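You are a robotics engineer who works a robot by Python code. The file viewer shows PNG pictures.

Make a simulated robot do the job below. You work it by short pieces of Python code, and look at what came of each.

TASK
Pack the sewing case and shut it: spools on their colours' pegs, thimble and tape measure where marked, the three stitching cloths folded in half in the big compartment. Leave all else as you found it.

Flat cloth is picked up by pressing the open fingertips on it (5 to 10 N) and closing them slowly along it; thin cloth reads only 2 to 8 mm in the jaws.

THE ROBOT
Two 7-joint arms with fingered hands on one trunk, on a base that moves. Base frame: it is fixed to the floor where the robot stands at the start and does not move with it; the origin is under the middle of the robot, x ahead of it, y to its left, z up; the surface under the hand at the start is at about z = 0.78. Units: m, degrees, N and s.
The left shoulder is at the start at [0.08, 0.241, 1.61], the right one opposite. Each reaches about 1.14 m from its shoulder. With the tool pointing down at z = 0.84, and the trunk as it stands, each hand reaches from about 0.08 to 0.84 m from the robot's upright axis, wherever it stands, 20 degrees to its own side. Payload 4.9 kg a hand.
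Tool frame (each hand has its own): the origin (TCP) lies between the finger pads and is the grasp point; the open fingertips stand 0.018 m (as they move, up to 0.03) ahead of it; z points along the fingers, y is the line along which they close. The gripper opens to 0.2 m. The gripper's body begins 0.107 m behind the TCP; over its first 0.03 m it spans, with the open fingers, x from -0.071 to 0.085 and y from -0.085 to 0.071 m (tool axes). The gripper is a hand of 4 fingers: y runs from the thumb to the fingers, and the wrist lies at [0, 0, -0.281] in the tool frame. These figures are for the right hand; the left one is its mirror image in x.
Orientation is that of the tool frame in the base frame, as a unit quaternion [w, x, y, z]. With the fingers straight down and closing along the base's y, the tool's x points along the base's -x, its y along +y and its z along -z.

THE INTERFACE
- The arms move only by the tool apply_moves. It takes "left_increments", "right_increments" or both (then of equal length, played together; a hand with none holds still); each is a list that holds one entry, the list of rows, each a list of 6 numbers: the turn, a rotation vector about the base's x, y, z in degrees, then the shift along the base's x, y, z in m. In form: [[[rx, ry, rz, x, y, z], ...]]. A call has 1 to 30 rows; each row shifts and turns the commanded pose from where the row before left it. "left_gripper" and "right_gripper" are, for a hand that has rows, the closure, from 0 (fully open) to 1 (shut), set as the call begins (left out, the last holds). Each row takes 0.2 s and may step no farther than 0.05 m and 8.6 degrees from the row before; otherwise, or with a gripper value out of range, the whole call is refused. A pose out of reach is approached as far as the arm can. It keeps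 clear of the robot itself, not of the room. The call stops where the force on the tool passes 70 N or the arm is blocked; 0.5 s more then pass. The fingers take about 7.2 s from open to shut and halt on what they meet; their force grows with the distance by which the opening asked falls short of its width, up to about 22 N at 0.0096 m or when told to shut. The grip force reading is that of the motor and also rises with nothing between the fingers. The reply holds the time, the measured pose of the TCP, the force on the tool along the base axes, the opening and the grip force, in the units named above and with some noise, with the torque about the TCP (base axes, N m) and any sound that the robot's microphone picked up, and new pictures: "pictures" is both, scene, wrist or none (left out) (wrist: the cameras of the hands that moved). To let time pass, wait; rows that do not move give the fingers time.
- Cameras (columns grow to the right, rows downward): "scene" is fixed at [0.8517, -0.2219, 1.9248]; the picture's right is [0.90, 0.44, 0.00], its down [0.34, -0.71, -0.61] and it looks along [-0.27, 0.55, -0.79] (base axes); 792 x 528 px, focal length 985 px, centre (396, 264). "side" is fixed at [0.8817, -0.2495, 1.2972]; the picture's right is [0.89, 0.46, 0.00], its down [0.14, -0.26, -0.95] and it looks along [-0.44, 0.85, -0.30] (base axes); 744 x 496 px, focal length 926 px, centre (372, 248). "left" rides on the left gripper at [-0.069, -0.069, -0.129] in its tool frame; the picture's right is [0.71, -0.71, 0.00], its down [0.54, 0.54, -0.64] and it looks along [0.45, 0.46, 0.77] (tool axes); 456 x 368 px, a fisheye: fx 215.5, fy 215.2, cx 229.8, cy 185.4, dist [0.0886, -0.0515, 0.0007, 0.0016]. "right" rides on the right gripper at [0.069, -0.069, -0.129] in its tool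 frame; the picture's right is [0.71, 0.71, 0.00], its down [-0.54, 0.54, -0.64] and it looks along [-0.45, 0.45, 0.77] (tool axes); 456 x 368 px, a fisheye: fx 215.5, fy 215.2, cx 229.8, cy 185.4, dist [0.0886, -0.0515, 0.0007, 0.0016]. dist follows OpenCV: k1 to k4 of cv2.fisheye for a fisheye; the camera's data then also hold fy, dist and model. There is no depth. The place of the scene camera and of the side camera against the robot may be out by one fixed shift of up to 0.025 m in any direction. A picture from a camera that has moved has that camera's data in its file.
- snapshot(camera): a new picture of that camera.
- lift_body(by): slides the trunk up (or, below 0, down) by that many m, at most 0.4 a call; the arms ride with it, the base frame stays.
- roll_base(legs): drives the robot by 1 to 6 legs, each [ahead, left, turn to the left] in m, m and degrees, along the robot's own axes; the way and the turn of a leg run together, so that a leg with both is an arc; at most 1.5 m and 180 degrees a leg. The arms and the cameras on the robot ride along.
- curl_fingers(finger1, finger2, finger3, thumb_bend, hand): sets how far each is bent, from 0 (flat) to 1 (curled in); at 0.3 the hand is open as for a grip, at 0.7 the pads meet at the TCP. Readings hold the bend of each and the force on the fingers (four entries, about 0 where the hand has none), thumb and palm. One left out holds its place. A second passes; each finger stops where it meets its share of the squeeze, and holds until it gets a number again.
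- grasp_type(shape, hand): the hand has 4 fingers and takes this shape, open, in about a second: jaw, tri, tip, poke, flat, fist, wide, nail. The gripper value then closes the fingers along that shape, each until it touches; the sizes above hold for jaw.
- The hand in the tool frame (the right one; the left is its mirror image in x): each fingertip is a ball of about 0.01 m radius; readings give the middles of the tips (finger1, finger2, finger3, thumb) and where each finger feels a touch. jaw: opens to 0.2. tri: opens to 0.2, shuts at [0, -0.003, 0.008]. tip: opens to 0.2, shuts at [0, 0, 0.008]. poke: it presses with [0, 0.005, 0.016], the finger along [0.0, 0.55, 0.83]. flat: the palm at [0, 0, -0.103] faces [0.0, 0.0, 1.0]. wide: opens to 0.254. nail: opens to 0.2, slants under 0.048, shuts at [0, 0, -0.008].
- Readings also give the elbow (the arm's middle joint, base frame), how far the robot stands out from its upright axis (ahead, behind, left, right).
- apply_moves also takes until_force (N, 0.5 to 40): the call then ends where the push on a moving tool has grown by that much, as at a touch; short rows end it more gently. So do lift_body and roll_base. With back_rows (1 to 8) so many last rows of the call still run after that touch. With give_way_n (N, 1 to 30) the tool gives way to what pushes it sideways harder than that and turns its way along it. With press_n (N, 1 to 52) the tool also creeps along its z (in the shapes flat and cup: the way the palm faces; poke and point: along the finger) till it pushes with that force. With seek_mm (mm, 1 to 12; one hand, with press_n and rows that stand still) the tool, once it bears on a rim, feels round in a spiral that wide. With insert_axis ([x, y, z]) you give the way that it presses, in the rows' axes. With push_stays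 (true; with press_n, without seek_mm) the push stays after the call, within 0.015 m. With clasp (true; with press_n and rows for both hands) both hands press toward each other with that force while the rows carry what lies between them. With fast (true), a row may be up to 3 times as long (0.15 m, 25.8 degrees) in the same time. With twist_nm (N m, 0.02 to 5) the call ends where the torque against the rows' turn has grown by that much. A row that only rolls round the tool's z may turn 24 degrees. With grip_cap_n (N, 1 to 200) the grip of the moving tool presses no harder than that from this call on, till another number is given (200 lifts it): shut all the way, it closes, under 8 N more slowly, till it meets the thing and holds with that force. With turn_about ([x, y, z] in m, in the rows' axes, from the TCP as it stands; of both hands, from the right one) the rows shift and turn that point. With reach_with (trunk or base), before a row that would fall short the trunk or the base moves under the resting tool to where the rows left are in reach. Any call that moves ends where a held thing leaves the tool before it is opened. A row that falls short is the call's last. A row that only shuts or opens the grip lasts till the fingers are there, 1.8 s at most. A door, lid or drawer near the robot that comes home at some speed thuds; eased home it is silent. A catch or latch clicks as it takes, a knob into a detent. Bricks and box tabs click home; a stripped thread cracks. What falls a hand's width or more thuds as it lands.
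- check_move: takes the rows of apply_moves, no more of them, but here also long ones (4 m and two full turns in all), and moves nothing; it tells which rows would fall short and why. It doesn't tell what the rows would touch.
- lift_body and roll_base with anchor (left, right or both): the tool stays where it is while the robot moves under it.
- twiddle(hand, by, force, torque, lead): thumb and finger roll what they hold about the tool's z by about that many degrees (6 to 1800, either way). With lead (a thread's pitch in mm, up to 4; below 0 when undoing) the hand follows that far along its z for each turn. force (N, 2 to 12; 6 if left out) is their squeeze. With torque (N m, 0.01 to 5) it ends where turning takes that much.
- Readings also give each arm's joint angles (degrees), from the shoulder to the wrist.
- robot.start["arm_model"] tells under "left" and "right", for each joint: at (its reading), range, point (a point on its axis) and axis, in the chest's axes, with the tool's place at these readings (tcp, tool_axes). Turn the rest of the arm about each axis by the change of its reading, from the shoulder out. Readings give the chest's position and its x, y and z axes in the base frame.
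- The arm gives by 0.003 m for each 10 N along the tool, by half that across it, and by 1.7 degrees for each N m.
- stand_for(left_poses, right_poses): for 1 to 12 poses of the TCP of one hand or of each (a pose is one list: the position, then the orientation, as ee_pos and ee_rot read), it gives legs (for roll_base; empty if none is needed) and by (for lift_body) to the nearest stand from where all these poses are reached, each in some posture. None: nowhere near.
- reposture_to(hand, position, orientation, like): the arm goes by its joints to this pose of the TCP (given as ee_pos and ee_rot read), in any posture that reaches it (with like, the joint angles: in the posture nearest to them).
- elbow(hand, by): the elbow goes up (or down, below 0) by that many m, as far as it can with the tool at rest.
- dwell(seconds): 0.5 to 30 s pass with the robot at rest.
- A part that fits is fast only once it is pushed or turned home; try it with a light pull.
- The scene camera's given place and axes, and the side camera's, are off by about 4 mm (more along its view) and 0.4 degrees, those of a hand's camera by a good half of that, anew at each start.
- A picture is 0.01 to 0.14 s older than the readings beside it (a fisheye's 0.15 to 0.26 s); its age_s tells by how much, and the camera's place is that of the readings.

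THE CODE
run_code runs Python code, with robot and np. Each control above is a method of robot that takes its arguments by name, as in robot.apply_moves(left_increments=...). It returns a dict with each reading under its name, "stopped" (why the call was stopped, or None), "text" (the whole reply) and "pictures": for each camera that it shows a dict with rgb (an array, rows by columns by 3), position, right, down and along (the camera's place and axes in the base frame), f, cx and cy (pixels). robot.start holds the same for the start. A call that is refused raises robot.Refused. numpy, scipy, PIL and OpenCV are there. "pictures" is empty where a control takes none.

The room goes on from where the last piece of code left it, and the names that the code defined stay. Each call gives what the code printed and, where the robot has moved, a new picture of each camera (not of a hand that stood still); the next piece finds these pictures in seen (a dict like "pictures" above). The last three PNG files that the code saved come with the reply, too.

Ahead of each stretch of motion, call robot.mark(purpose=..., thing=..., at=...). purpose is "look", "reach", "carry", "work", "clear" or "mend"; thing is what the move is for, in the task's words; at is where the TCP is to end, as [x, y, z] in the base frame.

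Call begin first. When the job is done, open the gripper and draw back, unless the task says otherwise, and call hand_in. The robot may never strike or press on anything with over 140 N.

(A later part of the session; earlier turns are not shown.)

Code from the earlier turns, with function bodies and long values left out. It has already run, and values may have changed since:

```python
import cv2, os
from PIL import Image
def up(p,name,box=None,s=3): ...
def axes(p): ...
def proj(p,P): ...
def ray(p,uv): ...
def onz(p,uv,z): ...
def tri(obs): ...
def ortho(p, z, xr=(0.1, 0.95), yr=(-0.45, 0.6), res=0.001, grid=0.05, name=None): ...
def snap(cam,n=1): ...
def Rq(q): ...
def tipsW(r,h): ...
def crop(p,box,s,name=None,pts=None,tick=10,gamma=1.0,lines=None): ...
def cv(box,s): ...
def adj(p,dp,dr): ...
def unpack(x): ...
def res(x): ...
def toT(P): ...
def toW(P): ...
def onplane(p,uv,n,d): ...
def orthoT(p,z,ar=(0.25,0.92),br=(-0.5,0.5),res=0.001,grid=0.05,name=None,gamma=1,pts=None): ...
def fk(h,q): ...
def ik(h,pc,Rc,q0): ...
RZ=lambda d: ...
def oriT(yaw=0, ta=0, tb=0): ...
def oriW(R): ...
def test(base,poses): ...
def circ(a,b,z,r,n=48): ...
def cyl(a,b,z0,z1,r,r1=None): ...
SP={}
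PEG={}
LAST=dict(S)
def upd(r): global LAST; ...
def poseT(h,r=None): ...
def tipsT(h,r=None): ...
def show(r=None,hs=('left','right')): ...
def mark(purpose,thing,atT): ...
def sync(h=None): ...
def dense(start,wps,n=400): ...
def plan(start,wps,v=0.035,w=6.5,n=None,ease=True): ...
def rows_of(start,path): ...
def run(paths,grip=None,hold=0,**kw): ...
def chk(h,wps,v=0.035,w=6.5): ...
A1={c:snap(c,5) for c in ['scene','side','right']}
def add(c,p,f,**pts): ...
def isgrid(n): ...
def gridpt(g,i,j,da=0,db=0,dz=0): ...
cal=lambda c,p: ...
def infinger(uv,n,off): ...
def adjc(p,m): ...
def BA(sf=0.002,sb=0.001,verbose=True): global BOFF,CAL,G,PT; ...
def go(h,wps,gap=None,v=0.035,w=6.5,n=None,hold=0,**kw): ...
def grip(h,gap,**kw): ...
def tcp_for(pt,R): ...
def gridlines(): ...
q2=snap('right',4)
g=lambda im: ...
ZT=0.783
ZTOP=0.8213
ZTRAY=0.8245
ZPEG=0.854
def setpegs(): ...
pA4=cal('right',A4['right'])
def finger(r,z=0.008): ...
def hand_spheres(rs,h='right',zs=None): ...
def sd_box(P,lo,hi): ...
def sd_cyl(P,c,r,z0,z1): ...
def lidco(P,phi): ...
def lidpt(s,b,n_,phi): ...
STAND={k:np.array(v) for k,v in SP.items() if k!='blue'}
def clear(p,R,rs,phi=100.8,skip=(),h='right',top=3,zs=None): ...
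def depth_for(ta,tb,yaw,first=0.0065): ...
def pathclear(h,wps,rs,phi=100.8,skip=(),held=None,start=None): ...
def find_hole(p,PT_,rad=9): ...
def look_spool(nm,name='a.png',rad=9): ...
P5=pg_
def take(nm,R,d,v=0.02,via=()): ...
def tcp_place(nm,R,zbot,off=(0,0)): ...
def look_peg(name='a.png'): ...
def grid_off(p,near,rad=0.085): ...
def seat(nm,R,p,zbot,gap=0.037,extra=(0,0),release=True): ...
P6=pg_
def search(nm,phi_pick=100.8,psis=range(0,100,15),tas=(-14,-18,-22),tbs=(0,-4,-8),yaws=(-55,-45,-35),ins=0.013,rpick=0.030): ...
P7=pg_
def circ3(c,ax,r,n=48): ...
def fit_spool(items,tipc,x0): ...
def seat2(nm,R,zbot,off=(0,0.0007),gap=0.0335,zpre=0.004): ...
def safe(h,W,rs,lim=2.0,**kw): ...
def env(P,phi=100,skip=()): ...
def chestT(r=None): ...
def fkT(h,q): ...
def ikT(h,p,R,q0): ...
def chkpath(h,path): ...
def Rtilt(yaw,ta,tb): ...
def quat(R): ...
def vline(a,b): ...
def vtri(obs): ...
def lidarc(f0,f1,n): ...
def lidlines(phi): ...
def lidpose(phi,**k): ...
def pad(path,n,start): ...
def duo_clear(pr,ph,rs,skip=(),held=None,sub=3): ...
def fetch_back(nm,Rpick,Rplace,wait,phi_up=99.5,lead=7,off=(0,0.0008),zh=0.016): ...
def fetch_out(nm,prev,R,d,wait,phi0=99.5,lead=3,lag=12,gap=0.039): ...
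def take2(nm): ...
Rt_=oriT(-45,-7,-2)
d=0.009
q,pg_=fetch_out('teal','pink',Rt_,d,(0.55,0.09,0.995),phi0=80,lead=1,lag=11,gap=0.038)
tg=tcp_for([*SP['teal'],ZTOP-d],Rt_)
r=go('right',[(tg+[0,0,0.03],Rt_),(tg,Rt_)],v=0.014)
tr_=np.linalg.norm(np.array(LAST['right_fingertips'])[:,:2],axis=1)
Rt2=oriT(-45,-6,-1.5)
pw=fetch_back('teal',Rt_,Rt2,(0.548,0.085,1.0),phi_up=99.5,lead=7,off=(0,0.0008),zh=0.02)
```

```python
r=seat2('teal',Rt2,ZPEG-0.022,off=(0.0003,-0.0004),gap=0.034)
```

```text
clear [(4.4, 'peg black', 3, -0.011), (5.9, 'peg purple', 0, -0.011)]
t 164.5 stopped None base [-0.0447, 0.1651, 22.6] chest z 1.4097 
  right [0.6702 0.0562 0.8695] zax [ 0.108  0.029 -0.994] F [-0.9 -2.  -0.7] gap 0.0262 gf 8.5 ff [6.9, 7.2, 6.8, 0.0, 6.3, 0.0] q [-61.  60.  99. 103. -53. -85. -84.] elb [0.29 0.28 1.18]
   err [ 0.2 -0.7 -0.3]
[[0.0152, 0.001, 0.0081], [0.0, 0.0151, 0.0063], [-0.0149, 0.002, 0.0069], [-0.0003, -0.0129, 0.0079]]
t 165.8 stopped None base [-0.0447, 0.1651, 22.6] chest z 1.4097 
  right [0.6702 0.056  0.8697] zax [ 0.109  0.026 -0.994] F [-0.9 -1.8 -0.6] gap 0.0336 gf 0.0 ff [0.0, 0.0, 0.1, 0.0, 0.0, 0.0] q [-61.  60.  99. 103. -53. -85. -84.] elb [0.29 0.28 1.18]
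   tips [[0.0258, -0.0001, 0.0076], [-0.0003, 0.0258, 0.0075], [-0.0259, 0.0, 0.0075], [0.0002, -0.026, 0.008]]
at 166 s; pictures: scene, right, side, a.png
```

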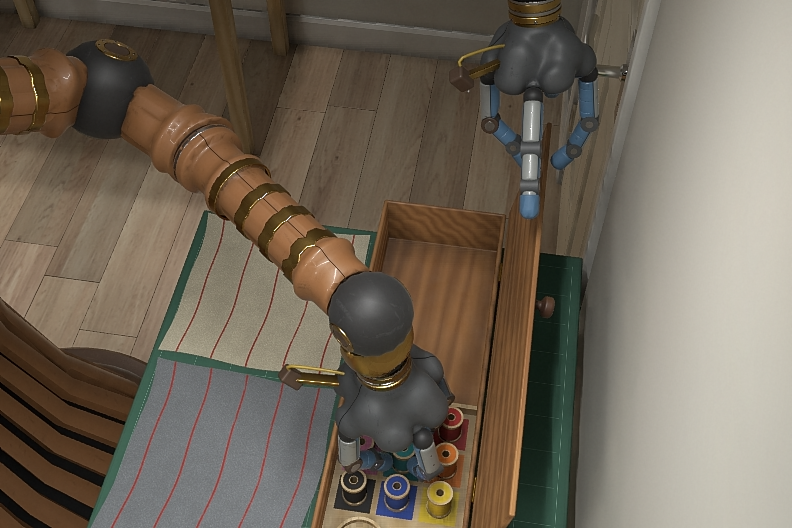

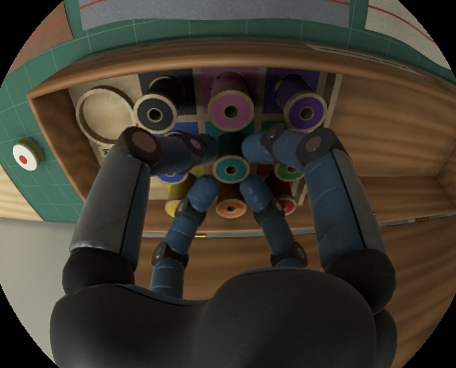

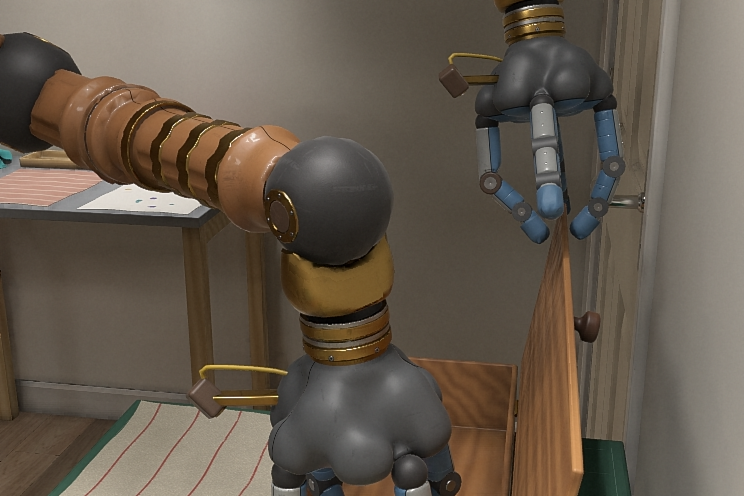

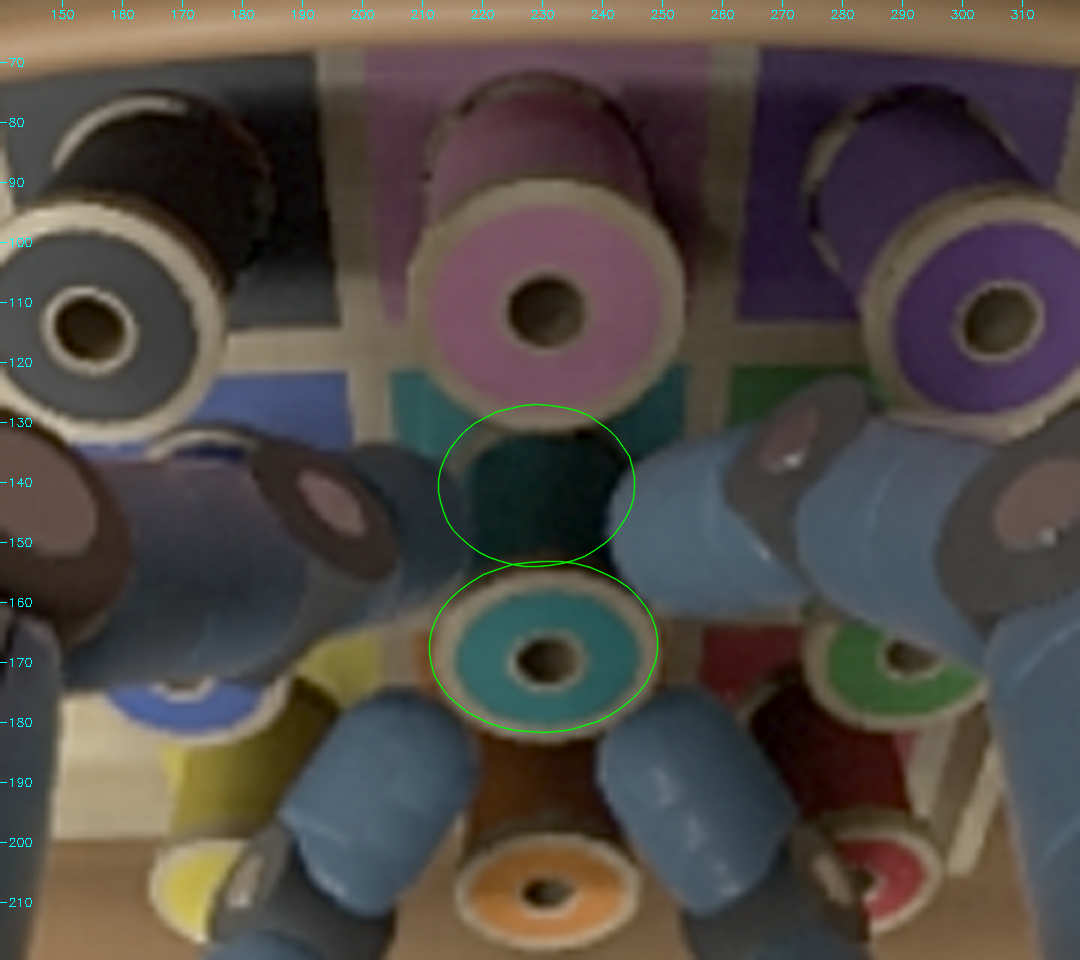

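```python
print([ (k,np.round(toT(v['position']),3)) for k,v in [('P5',P5),('P6',P6),('P7',P7)]])
TH_=np.array([0.6657,-0.1427]); TP=np.array([0.690,-0.2346])
def tile(ims,name):
    h=max(i.shape[0] for i in ims); Image.fromarray(np.hstack([np.pad(i,((0,h-i.shape[0]),(0,4),(0,0))) for i in ims])).save(name)
def around(p,pt,half,s,lines,g=0.65):
    u,v=proj(p,toW(pt)).round().astype(int); b=(max(u-half,0),max(v-half,0),u+half,v+half); return crop(p,b,s,None,None,10,g,lines)
def thl(c,h=0.022,r0=0.0095,r1=0.0065,z=None): z=ZT if z is None else z; return [circ(*c,z,r0),circ(*c,z+h,r1)]
tile([around(p,[*TH_,0.795],20,11,thl(TH_)) for p in [P7,P6,cal('right',A1['right'])]],'a.png')
tile([around(p,[*TP,0.795],38,6,cyl(*TP,ZT,0.801,0.025)) for p in [P5,P6,cal('right',q2)]],'b.png')
TPEG=np.array([0.7222,-0.052]); RING=np.array([0.6358,-0.0522])
pp=cal('right',snap('right',3))
tile([around(pA4,[*TPEG,0.83],20,11,thl(TPEG,0.0125,0.006,0.0045,ZTRAY)),around(pA4,[*RING,0.83],45,5,[circ(*RING,ZTRAY+0.005,0.0268),circ(*RING,ZTRAY+0.005,0.030)]),around(pw,[*RING,0.83],45,5,[circ(*RING,ZTRAY+0.005,0.0268),circ(*RING,ZTRAY+0.005,0.030)])],'c.png')
```

```text
[('P5', array([ 0.69 , -0.272,  0.998])), ('P6', array([ 0.694, -0.202,  1.006])), ('P7', array([ 0.451, -0.163,  0.966]))]
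at 166 s; pictures: a.png, b.png, c.png
```

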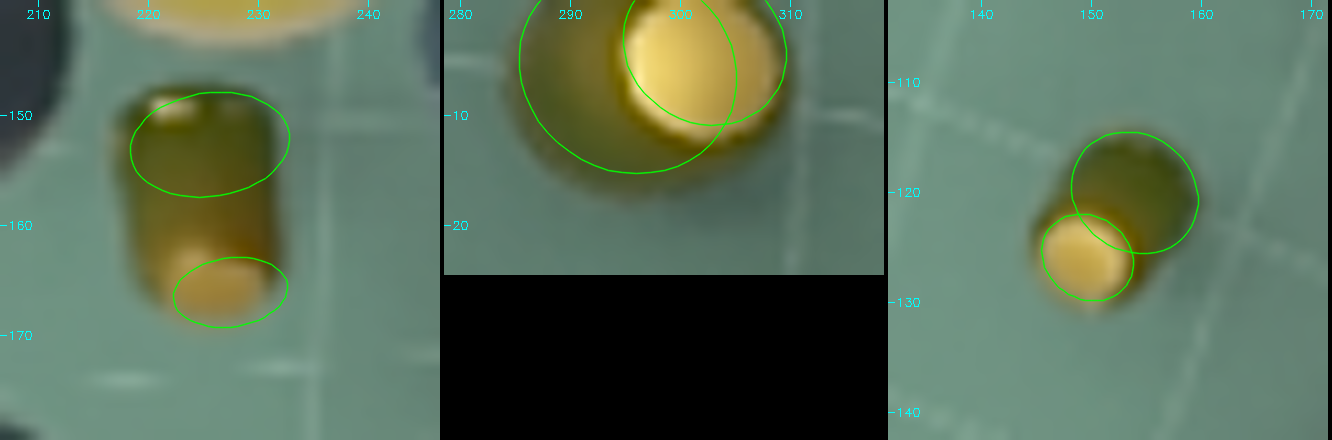

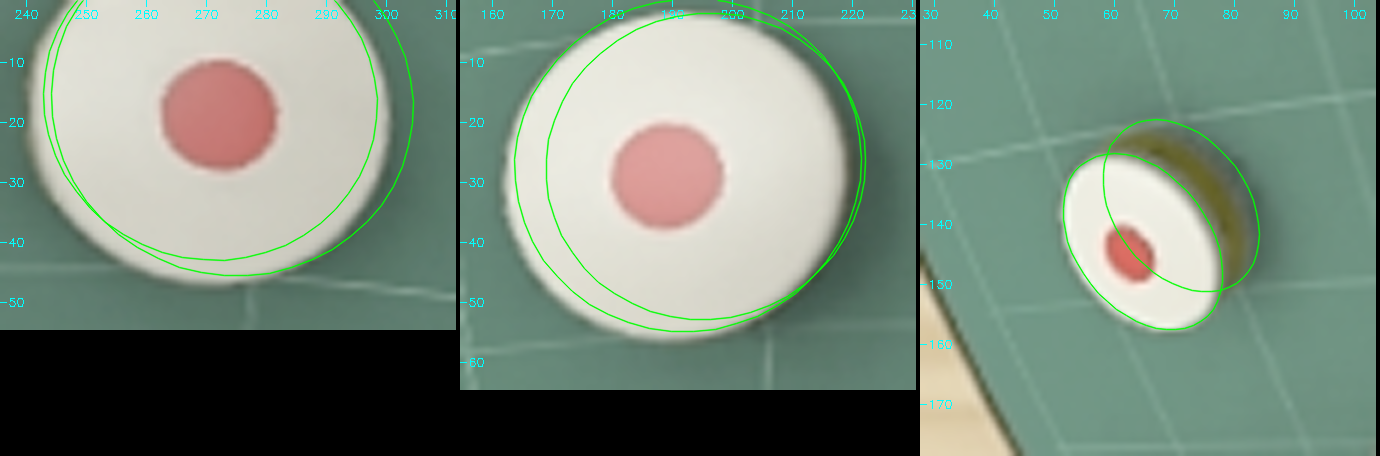

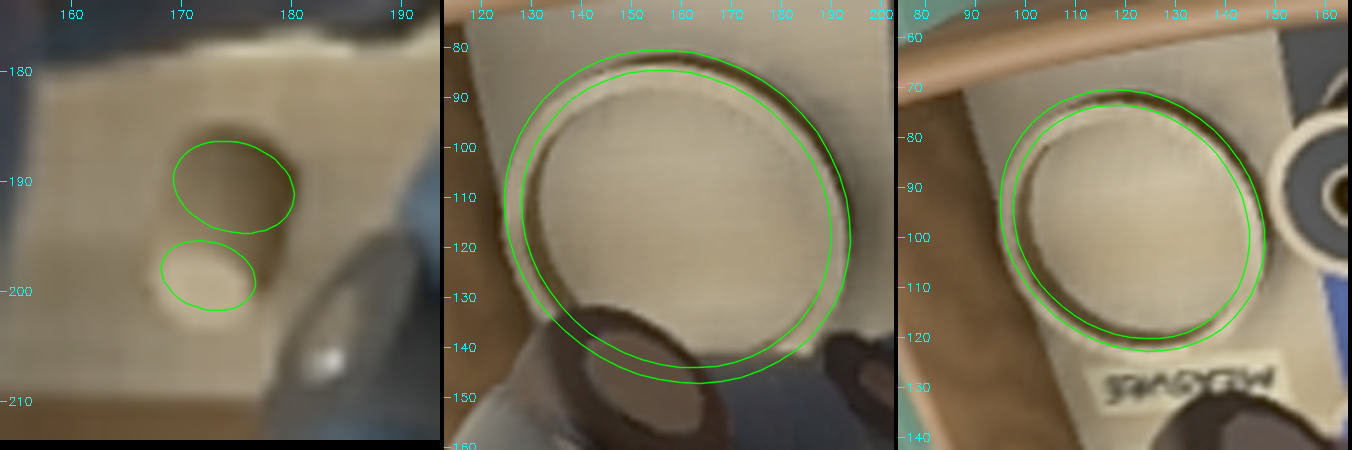

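```python
TH_=np.array([0.6662,-0.1437]); STAND['thimble']=TH_; TP=np.array([0.691,-0.2362]); STAND['tape']=TP; RING=np.array([0.6382,-0.0525]); TPEG=np.array([0.7224,-0.0523])
res_=[]
for yaw in (-55,-45,-35):
  for ta in (-8,-11,-14,-17):
    for tb in (0,4,8,12):
        Rp=oriT(yaw,ta,tb); dz=max(Rp.apply(np.array(d_)*0.0165)[2] for d_ in [(1,0,0),(0,1,0),(-1,0,0),(0,-1,0)])
        zc=0.805-0.0035-dz; tab=zc-dz-0.0100-ZT
        for eng in (0.008,0.006,0.004,0.002,0,-0.002,-0.004):
            c=clear(tcp_for([*TPEG,0.8385-eng+(zc-ZT)],Rp),Rp,0.0195,top=1)[0]
            if c[0]>0.5: break
        res_.append((eng,round(tab*1000,1),yaw,ta,tb,round(zc,4),c))
for x in sorted([x for x in res_ if x[1]>0],key=lambda x:(-x[0],-x[1]))[:8]: print(x)
```

```text
(-0.004, np.float64(5.3), -45, -8, 0, np.float64(0.7999), (-2.9, 'rwall', 3, -0.011))
(-0.004, np.float64(4.7), -55, -8, 0, np.float64(0.7996), (-8.7, 'lid', 1, -0.046))
(-0.004, np.float64(4.7), -35, -8, 0, np.float64(0.7996), (-8.7, 'lid', 2, -0.046))
(-0.004, np.float64(4.0), -55, -8, 4, np.float64(0.7992), (-9.3, 'lid', 1, -0.046))
(-0.004, np.float64(4.0), -45, -11, 0, np.float64(0.7993), (-4.2, 'rwall', 3, -0.011))
(-0.004, np.float64(3.6), -45, -8, 4, np.float64(0.7991), (-3.2, 'lid', 1, -0.046))
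(-0.004, np.float64(3.4), -35, -8, 4, np.float64(0.799), (-8.2, 'lid', 2, -0.046))
(-0.004, np.float64(3.3), -55, -11, 0, np.float64(0.7989), (-5.3, 'lid', 1, -0.046))
at 166 s; pictures: none, as the robot has not moved
```

```python
for eng in (0.004,0.0,-0.004,-0.008):
    res_=[]
    for yaw in (-50,-45,-40):
      for ta in (-8,-11,-14,-17):
        for tb in (0,4,8,12):
            Rp=oriT(yaw,ta,tb); dz=max(Rp.apply(np.array(d_)*0.0165)[2] for d_ in [(1,0,0),(0,1,0),(-1,0,0),(0,-1,0)])
            zc=0.805-0.0035-dz; tab=zc-dz-0.0100-ZT
            c=clear(tcp_for([*TPEG,0.8385-eng+(zc-ZT)],Rp),Rp,0.0185,top=3)
            res_.append((c[0][0],round(tab*1000,1),yaw,ta,tb,round(float(zc),4),c))
    for x in sorted([x for x in res_ if x[1]>-1],key=lambda x:-x[0])[:2]: print(eng,x)
```

```text
0.004 (-2.9, np.float64(-0.3), -45, -14, 8, 0.7971, [(-2.9, 'back', 1, -0.011), (-2.7, 'rwall', 3, -0.018), (1.4, 'lid', 1, -0.046)])
0.004 (-3.0, np.float64(-0.7), -40, -11, 12, 0.7969, [(-3.0, 'rwall', 3, -0.011), (-2.1, 'back', 1, -0.011), (-1.6, 'lid', 2, -0.046)])
0.0 (-1.3, np.float64(1.6), -50, -14, 4, 0.7981, [(-1.3, 'rwall', 3, -0.011), (-0.5, 'back', 1, -0.011), (0.2, 'lid', 1, -0.046)])
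0.0 (-2.0, np.float64(0.6), -50, -17, 4, 0.7975, [(-2.0, 'rwall', 3, -0.018), (0.8, 'back', 1, -0.006), (3.6, 'lid', 1, -0.046)])
-0.004 (-0.1, np.float64(-0.1), -50, -14, 8, 0.7972, [(-0.1, 'lid', 1, -0.046), (0.2, 'back', 1, -0.006), (0.4, 'rwall', 3, -0.011)])
-0.004 (-0.5, np.float64(0.8), -45, -11, 8, 0.7977, [(-0.5, 'rwall', 3, -0.011), (-0.3, 'lid', 1, -0.046), (-0.1, 'back', 1, -0.011)])
-0.008 (0.6, np.float64(1.6), -50, -14, 4, 0.7981, [(0.6, 'rwall', 3, -0.011), (1.6, 'lid', 1, -0.046), (3.0, 'back', 1, -0.001)])
-0.008 (0.6, np.float64(2.4), -45, -11, 4, 0.7985, [(0.6, 'rwall', 3, -0.011), (1.4, 'lid', 1, -0.046), (3.4, 'back', 1, -0.001)])
at 166 s; pictures: none, as the robot has not moved
```

```python
import inspect
S=cal('scene',snap('scene',4)); D_=cal('side',snap('side',4))
Image.fromarray(cv2.resize(S['rgb'],None,fx=1.6,fy=1.6,interpolation=cv2.INTER_CUBIC)).save('a.png')
Image.fromarray(cv2.resize(D_['rgb'],None,fx=1.6,fy=1.6,interpolation=cv2.INTER_CUBIC)).save('b.png')
```

```text
at 166 s; pictures: a.png, b.png
```

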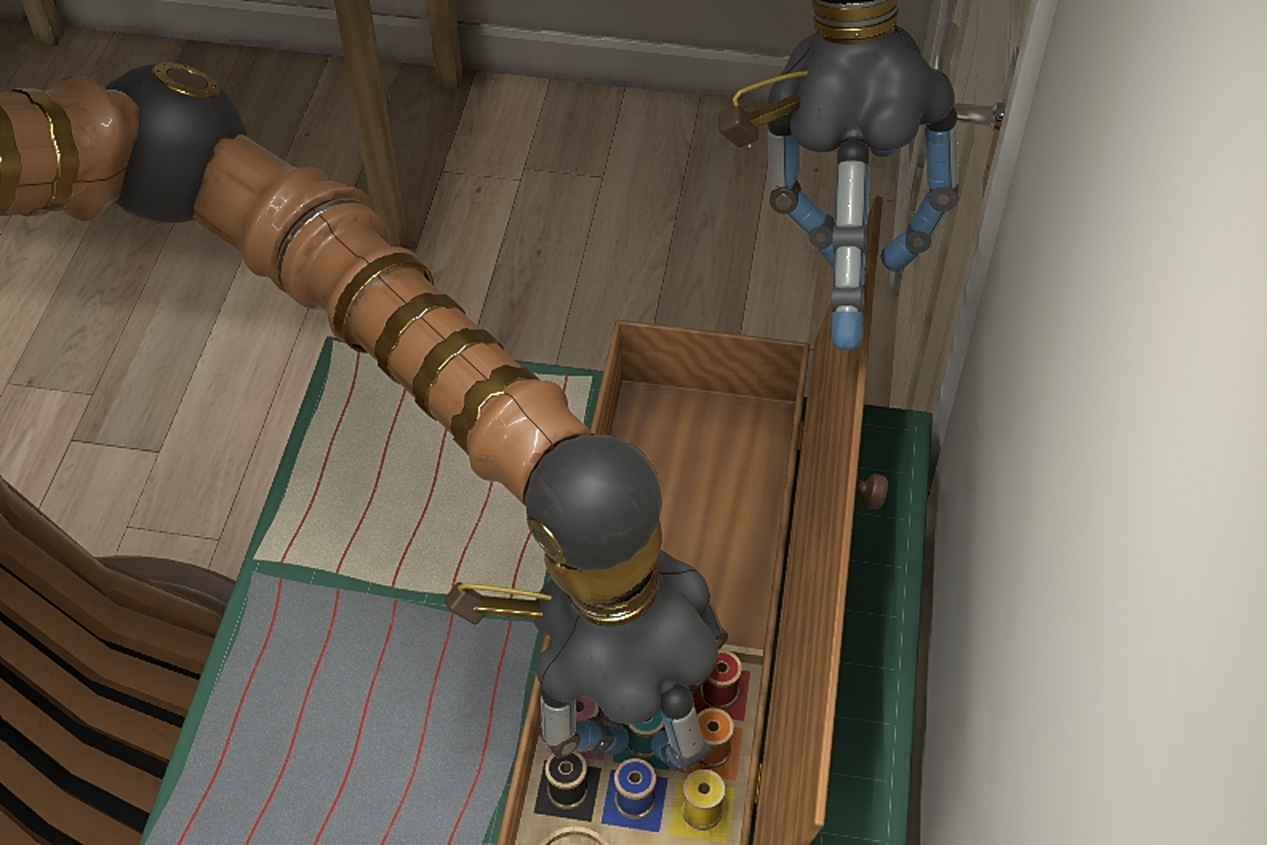

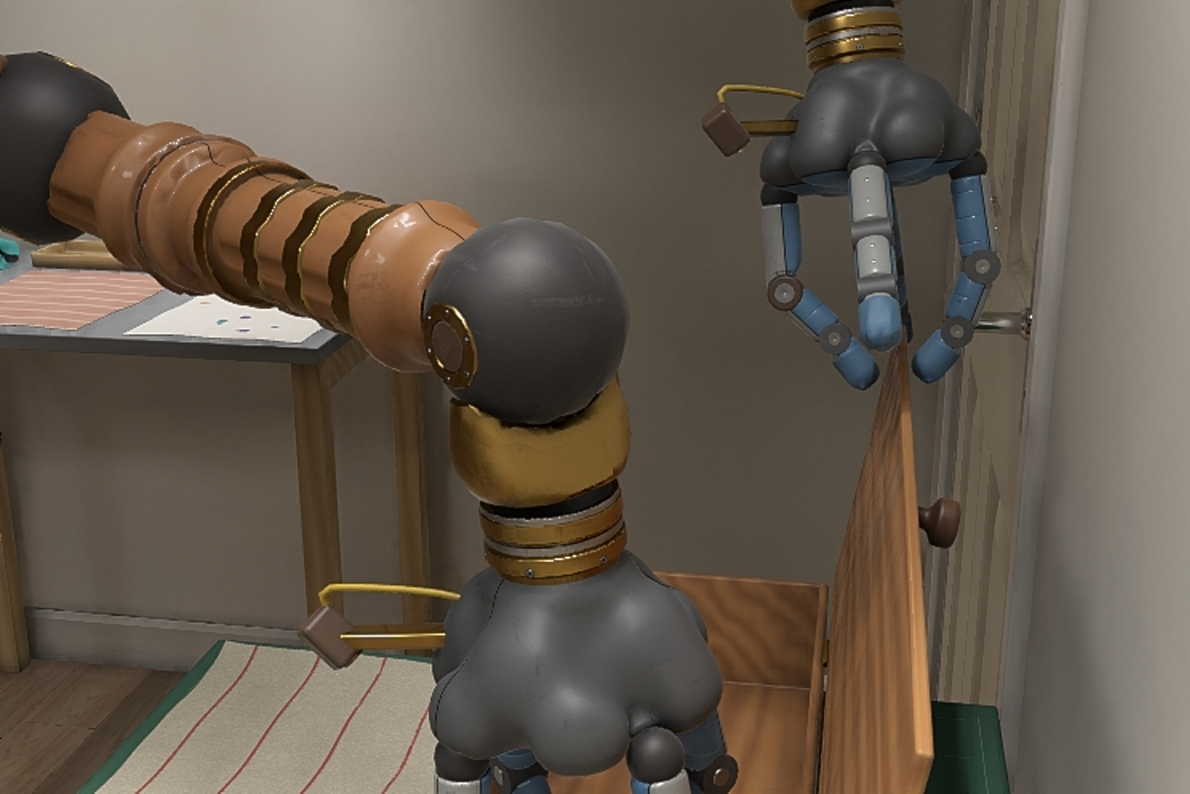

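```python
print(PEG, STAND, np.round(finger(0.017,0.008),4), np.round(finger(0.034,0.008),4))
D4=[(1,0,0),(0,1,0),(-1,0,0),(0,-1,0)]
picks=[]
for yaw in (-45,-50,-40):
  for ta in (0,-4,-8,-12):
    for tb in (-6,-8,-10,-12):
        R=oriT(yaw,ta,tb); up=max(R.apply(np.array(d)*0.017)[2] for d in D4)
        zc=ZT+0.0175-up+0.001
        c=clear(tcp_for([*TH_[:2],zc],R),R,0.0225,100,skip=('thimble',),top=2)
        picks.append((yaw,ta,tb,zc,c))
        if yaw==-45: print(yaw,ta,tb,round(zc,4),c)
```

```text
{'black': array([0.6213, 0.0069]), 'pink': array([0.6213, 0.0569]), 'purple': array([0.6213, 0.1068]), 'blue': array([0.6713, 0.0069]), 'teal': array([0.6712, 0.0569]), 'green': array([0.6712, 0.1068]), 'yellow': array([0.7212, 0.007 ]), 'orange': array([0.7212, 0.0569]), 'red': array([0.7211, 0.1068])} {'thimble': array([ 0.6662, -0.1437]), 'tape': array([ 0.691 , -0.2362])} [[ 0.0567 -0.1065]
 [ 0.0571 -0.0458]
 [ 0.0352 -0.0106]
 [ 0.017   0.008 ]] [[ 0.0567 -0.1065]
 [ 0.0712 -0.0476]
 [ 0.0519 -0.0108]
 [ 0.034   0.008 ]]
-45 0 -6 0.8002 [(1.1, 'rwall', 0, -0.046), (5.1, 'table', 2, 0.008)]
-45 0 -8 0.7998 [(3.2, 'rwall', 1, -0.046), (4.1, 'table', 2, 0.008)]
-45 0 -10 0.7994 [(3.1, 'table', 2, 0.008), (5.3, 'rwall', 0, -0.046)]
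-45 0 -12 0.799 [(2.2, 'table', 2, 0.008), (7.4, 'rwall', 0, -0.046)]
-45 -4 -6 0.7994 [(1.0, 'rwall', 0, -0.046), (3.1, 'table', 3, 0.008)]
-45 -4 -8 0.799 [(2.2, 'table', 3, 0.008), (3.0, 'rwall', 0, -0.046)]
-45 -4 -10 0.7986 [(1.2, 'table', 3, 0.008), (5.0, 'rwall', 0, -0.046)]
-45 -4 -12 0.7982 [(0.3, 'table', 3, 0.008), (7.1, 'rwall', 0, -0.046)]
-45 -8 -6 0.7986 [(0.8, 'rwall', 0, -0.046), (1.2, 'table', 3, 0.008)]
-45 -8 -8 0.7982 [(0.3, 'table', 3, 0.008), (2.7, 'rwall', 0, -0.046)]
-45 -8 -10 0.7978 [(-0.7, 'table', 3, 0.008), (4.7, 'rwall', 0, -0.046)]
-45 -8 -12 0.7973 [(-1.6, 'table', 3, 0.008), (6.8, 'rwall', 0, -0.046)]
-45 -12 -6 0.7978 [(-0.7, 'table', 3, 0.008), (0.6, 'rwall', 0, -0.046)]
-45 -12 -8 0.7973 [(-1.6, 'table', 3, 0.008), (2.5, 'rwall', 0, -0.046)]
-45 -12 -10 0.7969 [(-2.6, 'table', 3, 0.008), (4.4, 'rwall', 0, -0.046)]
-45 -12 -12 0.7965 [(-3.5, 'table', 3, 0.008), (6.4, 'rwall', 0, -0.046)]
at 166 s; pictures: none, as the robot has not moved
```

```python
res=[]
for pta,ptb in [(0,-8),(-4,-8)]:
  Rp=oriT(-45,pta,ptb); zc=0.7992
  ax_tool=Rp.inv().apply([0,0,1.]); hz=zc-ZT
  for yaw in (-40,-45,-50,-55):
    for ta in (-10,-12,-14,-16,-18,-20):
      for tb in (0,2,4,6,8):
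        R=oriT(yaw,ta,tb); ax=R.apply(ax_tool); tilt=np.degrees(np.arccos(ax[2]))
        # rim centre 4 mm under peg top; thimble axis passes through the peg top
        top=np.array([*TPEG[:2],0.8385]); rim=top-ax*0.004; tc=rim+ax*hz
        c=clear(tcp_for(tc,R),R,0.0195,100,skip=('thimble',),top=3)
        res.append((c[0][0],pta,ptb,yaw,ta,tb,round(tilt,1),c))
for lim in (10,13,16,19,22):
    for r_ in sorted([x for x in res if x[6]<=lim],key=lambda x:-x[0])[:3]: print(lim,r_)
```

```text
10 (-4.0, -4, -8, -50, -10, 0, np.float64(9.3), [(-4.0, 'rwall', 2, -0.011), (-3.8, 'lid', 1, -0.046), (-3.4, 'back', 1, -0.011)])
10 (-4.7, -4, -8, -45, -10, 0, np.float64(10.0), [(-4.7, 'rwall', 3, -0.018), (-1.9, 'back', 1, -0.011), (-0.3, 'lid', 1, -0.046)])
10 (-5.3, -4, -8, -55, -12, 0, np.float64(9.8), [(-5.3, 'rwall', 2, -0.011), (-4.1, 'lid', 1, -0.046), (-3.0, 'back', 1, -0.011)])
13 (-2.6, -4, -8, -50, -12, 2, np.float64(12.0), [(-2.6, 'back', 1, -0.011), (-2.1, 'rwall', 2, -0.011), (-1.4, 'lid', 1, -0.046)])
13 (-3.1, -4, -8, -45, -10, 2, np.float64(11.6), [(-3.1, 'rwall', 3, -0.018), (-2.5, 'back', 1, -0.011), (-0.7, 'lid', 1, -0.046)])
13 (-3.1, -4, -8, -50, -14, 0, np.float64(12.0), [(-3.1, 'rwall', 2, -0.011), (-0.5, 'back', 1, -0.011), (1.7, 'lid', 1, -0.046)])
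16 (-1.5, -4, -8, -55, -16, 4, np.float64(15.4), [(-1.5, 'back', 1, -0.011), (-1.5, 'rwall', 2, -0.011), (0.7, 'lid', 1, -0.046)])
16 (-1.6, -4, -8, -50, -14, 2, np.float64(13.3), [(-1.6, 'rwall', 3, -0.018), (-1.2, 'back', 1, -0.011), (1.3, 'lid', 1, -0.046)])
16 (-1.8, -4, -8, -50, -14, 4, np.float64(14.8), [(-1.8, 'back', 1, -0.011), (-0.3, 'rwall', 3, -0.018), (0.9, 'lid', 1, -0.046)])
19 (-0.8, -4, -8, -50, -16, 4, np.float64(16.2), [(-0.8, 'rwall', 3, -0.025), (-0.4, 'back', 1, -0.011), (0.4, 'peg blue', 0, -0.025)])
19 (-1.1, -4, -8, -55, -18, 4, np.float64(16.8), [(-1.1, 'rwall', 2, -0.011), (-0.5, 'peg blue', 0, -0.025), (0.0, 'back', 1, -0.011)])
19 (-1.3, 0, -8, -50, -14, 4, np.float64(17.9), [(-1.3, 'back', 1, -0.011), (-0.3, 'rwall', 3, -0.018), (1.4, 'peg blue', 0, -0.025)])
22 (-0.8, 0, -8, -50, -16, 4, np.float64(19.4), [(-0.8, 'rwall', 3, -0.025), (-0.1, 'peg blue', 0, -0.025), (0.2, 'back', 1, -0.011)])
22 (-0.8, -4, -8, -50, -16, 4, np.float64(16.2), [(-0.8, 'rwall', 3, -0.025), (-0.4, 'back', 1, -0.011), (0.4, 'peg blue', 0, -0.025)])
22 (-1.1, -4, -8, -55, -18, 4, np.float64(16.8), [(-1.1, 'rwall', 2, -0.011), (-0.5, 'peg blue', 0, -0.025), (0.0, 'back', 1, -0.011)])
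at 166 s; pictures: none, as the robot has not moved
```

```python
sync()
Rth=oriT(-48,-3,-8)
p0,R0=poseT('right')
tp=tcp_for([*TH_[:2],0.7992],Rth)
hov=tp+np.array([0,-0.003,0.045])
W=[(p0+[-0.002,0,0.022],R0),(p0+[-0.004,-0.02,0.042],R0),(np.array([0.664,-0.11,0.912]),Rth),(np.array([0.665,-0.146,0.885]),Rth),(hov,Rth)]
safe('right',W,0.027,lim=0.5,phi=100,skip=('peg teal',))
print(chk('right',W))
```

```text
[((10.4, 'peg pink', 0, 0.008), [0.67, 0.056, 0.878]), ((12.9, 'rwall', 0, -0.018), [0.666, -0.148, 0.852]), ((26.3, 'peg blue', 3, 0.008), [0.667, 0.047, 0.906])]
every row is in reach
right fingertips at the last pose, as now bent (base frame): [[0.658, 0.064, 0.845], [0.694, 0.073, 0.847], [0.703, 0.038, 0.842], [0.667, 0.029, 0.84]]
at 166 s; pictures: scene, side
```

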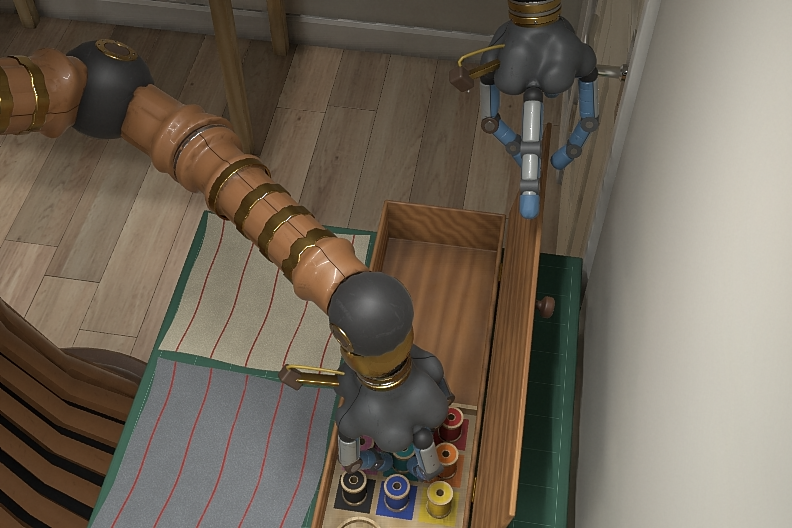

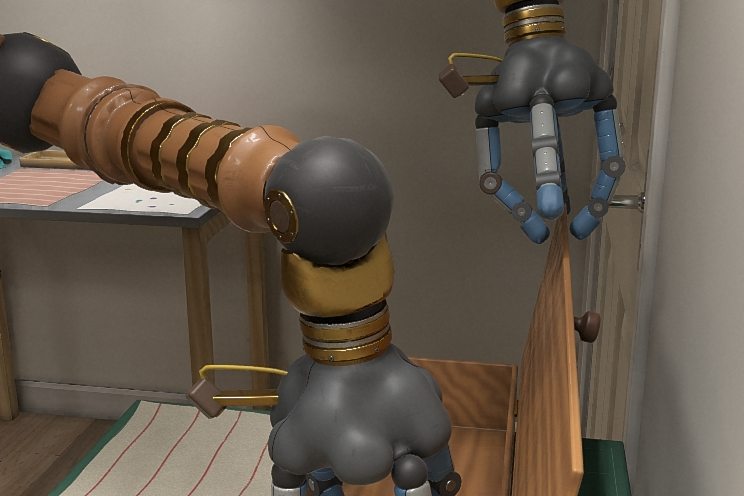

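```python
mark('reach','thimble',tp)
r=go('right',W,hold=2)
P1=cal('right',snap('right',5))
def thim(c,ax=np.array([0,0,1.]),h=0.022):
    ax=np.array(ax)/np.linalg.norm(ax); e1=np.cross(ax,[0,1,0]); e1/=np.linalg.norm(e1); e2=np.cross(ax,e1)
    t=np.linspace(0,2*np.pi,33); o=[]
    for z,rr in ((0,0.0098),(h,0.008)): o.append(toW(np.array(c)+ax*z+rr*(np.cos(t)[:,None]*e1+np.sin(t)[:,None]*e2)))
    return o
uv=proj(P1,toW([*TH_[:2],0.795])); print(uv); u,v=np.round(uv.ravel()).astype(int)
a=crop(P1,(u-35,v-35,u+35,v+35),9,gamma=0.8); b=crop(P1,(u-35,v-35,u+35,v+35),9,gamma=0.8,lines=thim([*TH_[:2],ZT]))
Image.fromarray(np.hstack([a,b])).save('a.png')
crop(P1,(0,0,456,368),2.5,'b.png',tick=50)
```

```text
t 168.3 stopped None base [-0.0447, 0.1651, 22.6] chest z 1.4093 
  right [ 0.6656 -0.1477  0.8516] zax [ 0.052  0.142 -0.989] F [-2.1 -2.2  0.6] gap 0.0332 gf 0.2 ff [0.0, 0.0, 0.0, 0.0, 0.0, 0.0] q [ -35.   57.   97.   99.  -49.  -95. -102.] elb [0.41 0.15 1.16]
   err [-0.2  0.1 -0.5]
[225.2789 136.7131]
at 168 s; pictures: scene, right, side, a.png, b.png
```

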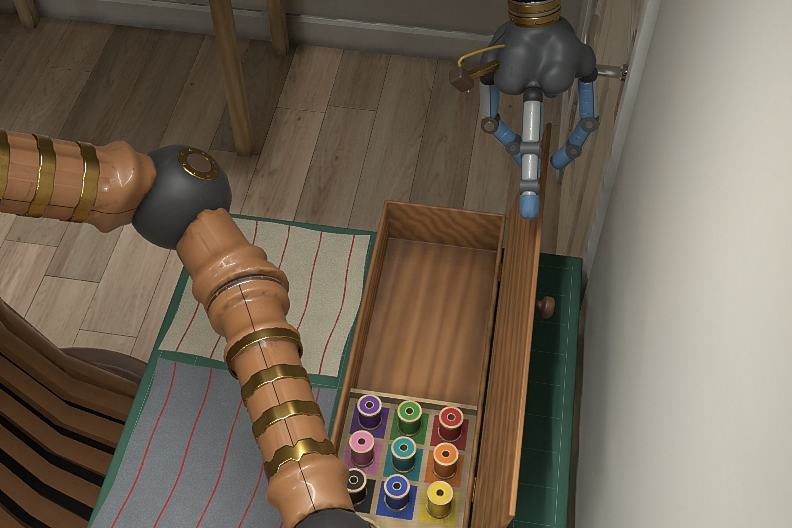

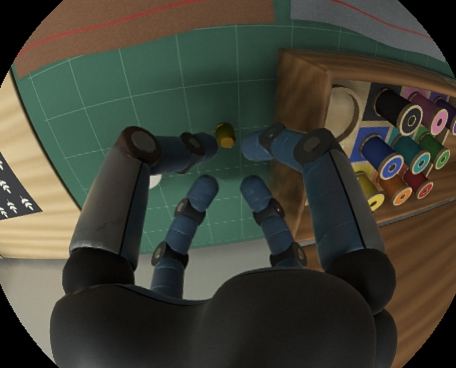

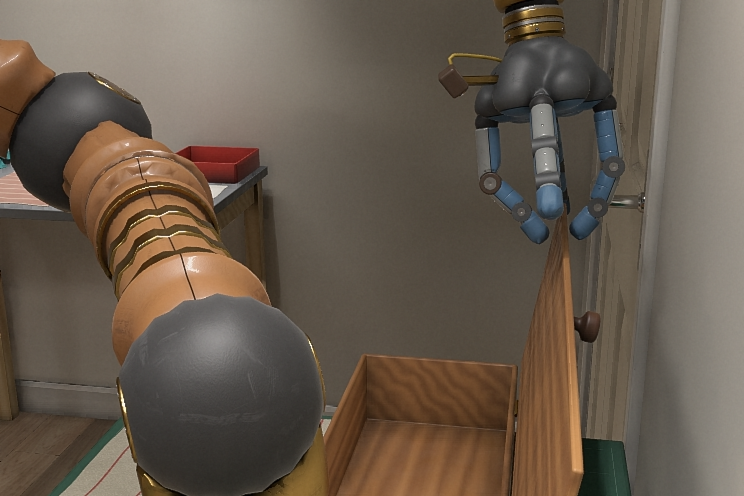

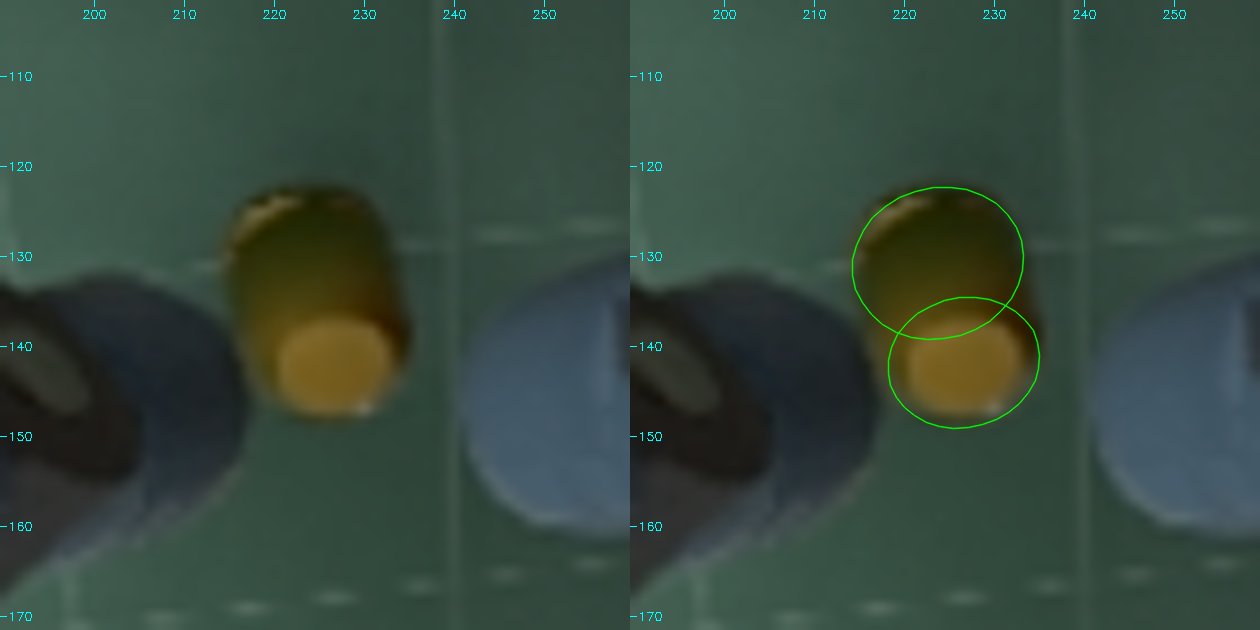

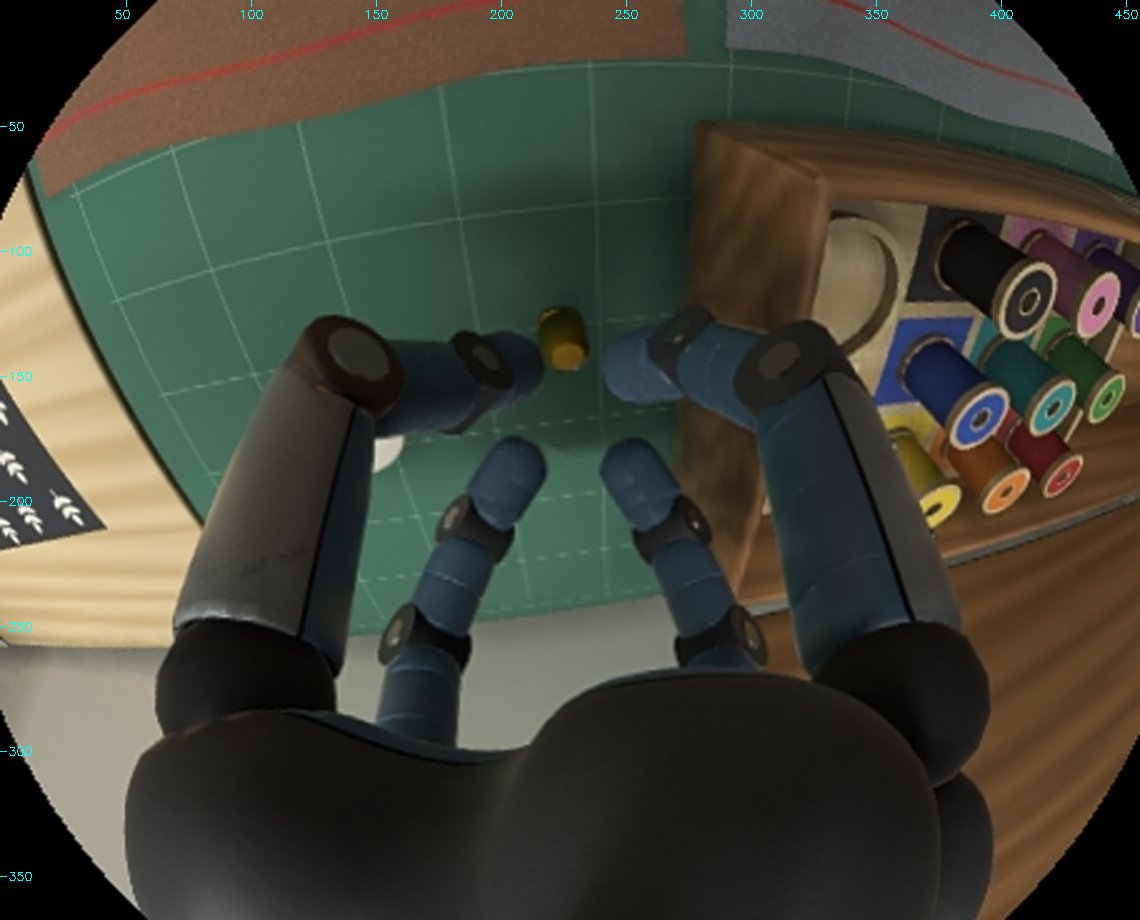

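```python
tp=tcp_for([TH_[0],TH_[1]-0.0003,0.7988],Rth)
W=[(tp+[0,-0.001,0.015],Rth),(tp,Rth)]
safe('right',W,0.024,lim=0.5,phi=100,skip=('thimble',))
r=go('right',W,gap=0.028,v=0.016,hold=1)
if not r['stopped']:
    r=grip('right',0.0,grip_cap_n=6)
    print(tipsT('right'))
P2=cal('right',snap('right',5))
uv=proj(P2,toW([*TH_[:2],0.795])); u,v=np.round(uv.ravel()).astype(int)
a=crop(P2,(u-40,v-40,u+40,v+40),8,gamma=0.7); b=crop(P2,(u-40,v-40,u+40,v+40),8,gamma=0.7,lines=thim([*TH_[:2],ZT]))
Image.fromarray(np.hstack([a,b])).save('a.png')
```

```text
[((0.2, 'rwall', 0, -0.046), [0.666, -0.145, 0.807])]
Traceback (most recent call last):
  File "code84", line 3, in <module>
    safe('right',W,0.024,lim=0.5,phi=100,skip=('thimble',))
    ~~~~^^^^^^^^^^^^^^^^^^^^^^^^^^^^^^^^^^^^^^^^^^^^^^^^^^^
  File "code45", line 5, in safe
    if c[0][0][0]<lim: raise RuntimeError('too tight')
                       ^^^^^^^^^^^^^^^^^^^^^^^^^^^^^^^
RuntimeError: too tight
at 168 s; pictures: none, as the robot has not moved
```

```python
Rth=oriT(-46,-2,-10.5)
tp=tcp_for([TH_[0],TH_[1]-0.0003,0.7990],Rth)
W=[(tp+[0,-0.001,0.015],Rth),(tp,Rth)]
safe('right',W,0.024,lim=0.5,phi=100,skip=('thimble',))
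r=go('right',W,gap=0.028,v=0.016,hold=1)
if not r['stopped']:
    r=grip('right',0.0,grip_cap_n=6)
    print(tipsT('right'))
P2=cal('right',snap('right',5))
uv=proj(P2,toW([*TH_[:2],0.795])); u,v=np.round(uv.ravel()).astype(int)
a=crop(P2,(u-40,v-40,u+40,v+40),8,gamma=0.7); b=crop(P2,(u-40,v-40,u+40,v+40),8,gamma=0.7,lines=thim([*TH_[:2],ZT]))
Image.fromarray(np.hstack([a,b])).save('a.png')
```

```text
[((1.9, 'table', 3, 0.008), [0.666, -0.145, 0.807]), ((4.9, 'rwall', 0, -0.046), [0.666, -0.146, 0.814])]
t 170.0 stopped None base [-0.0447, 0.1651, 22.6] chest z 1.4103 
  right [ 0.6658 -0.1462  0.8071] zax [ 0.035  0.177 -0.984] F [-0.3  0.6  0.5] gap 0.0283 gf 0.0 ff [0.0, 0.0, 0.1, 0.1, 0.0, 0.1] q [ -33.   55.   99.   94.  -47.  -93. -103.] elb [0.41 0.14 1.15]
   err [-0.1 -0.7  0.2]
t 171.2 stopped None base [-0.0447, 0.1651, 22.6] chest z 1.4103 
  right [ 0.6657 -0.1457  0.8069] zax [ 0.035  0.177 -0.984] F [-0.2 -0.6  1.4] gap 0.016 gf 4.1 ff [3.5, 4.3, 4.0, 0.0, 3.9, 0.0] q [ -33.   55.   99.   94.  -47.  -92. -103.] elb [0.41 0.14 1.15]
   tips [[0.0174, -0.0002, 0.0075], [-0.0004, 0.018, 0.0076], [-0.0178, -0.0008, 0.0083], [0.0007, -0.0166, 0.0079]]
[[ 0.6536 -0.1322  0.8013]
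 [ 0.6791 -0.1324  0.8021]
 [ 0.6779 -0.1574  0.7968]
 [ 0.6536 -0.1552  0.7967]]
at 171 s; pictures: scene, right, side, a.png
```

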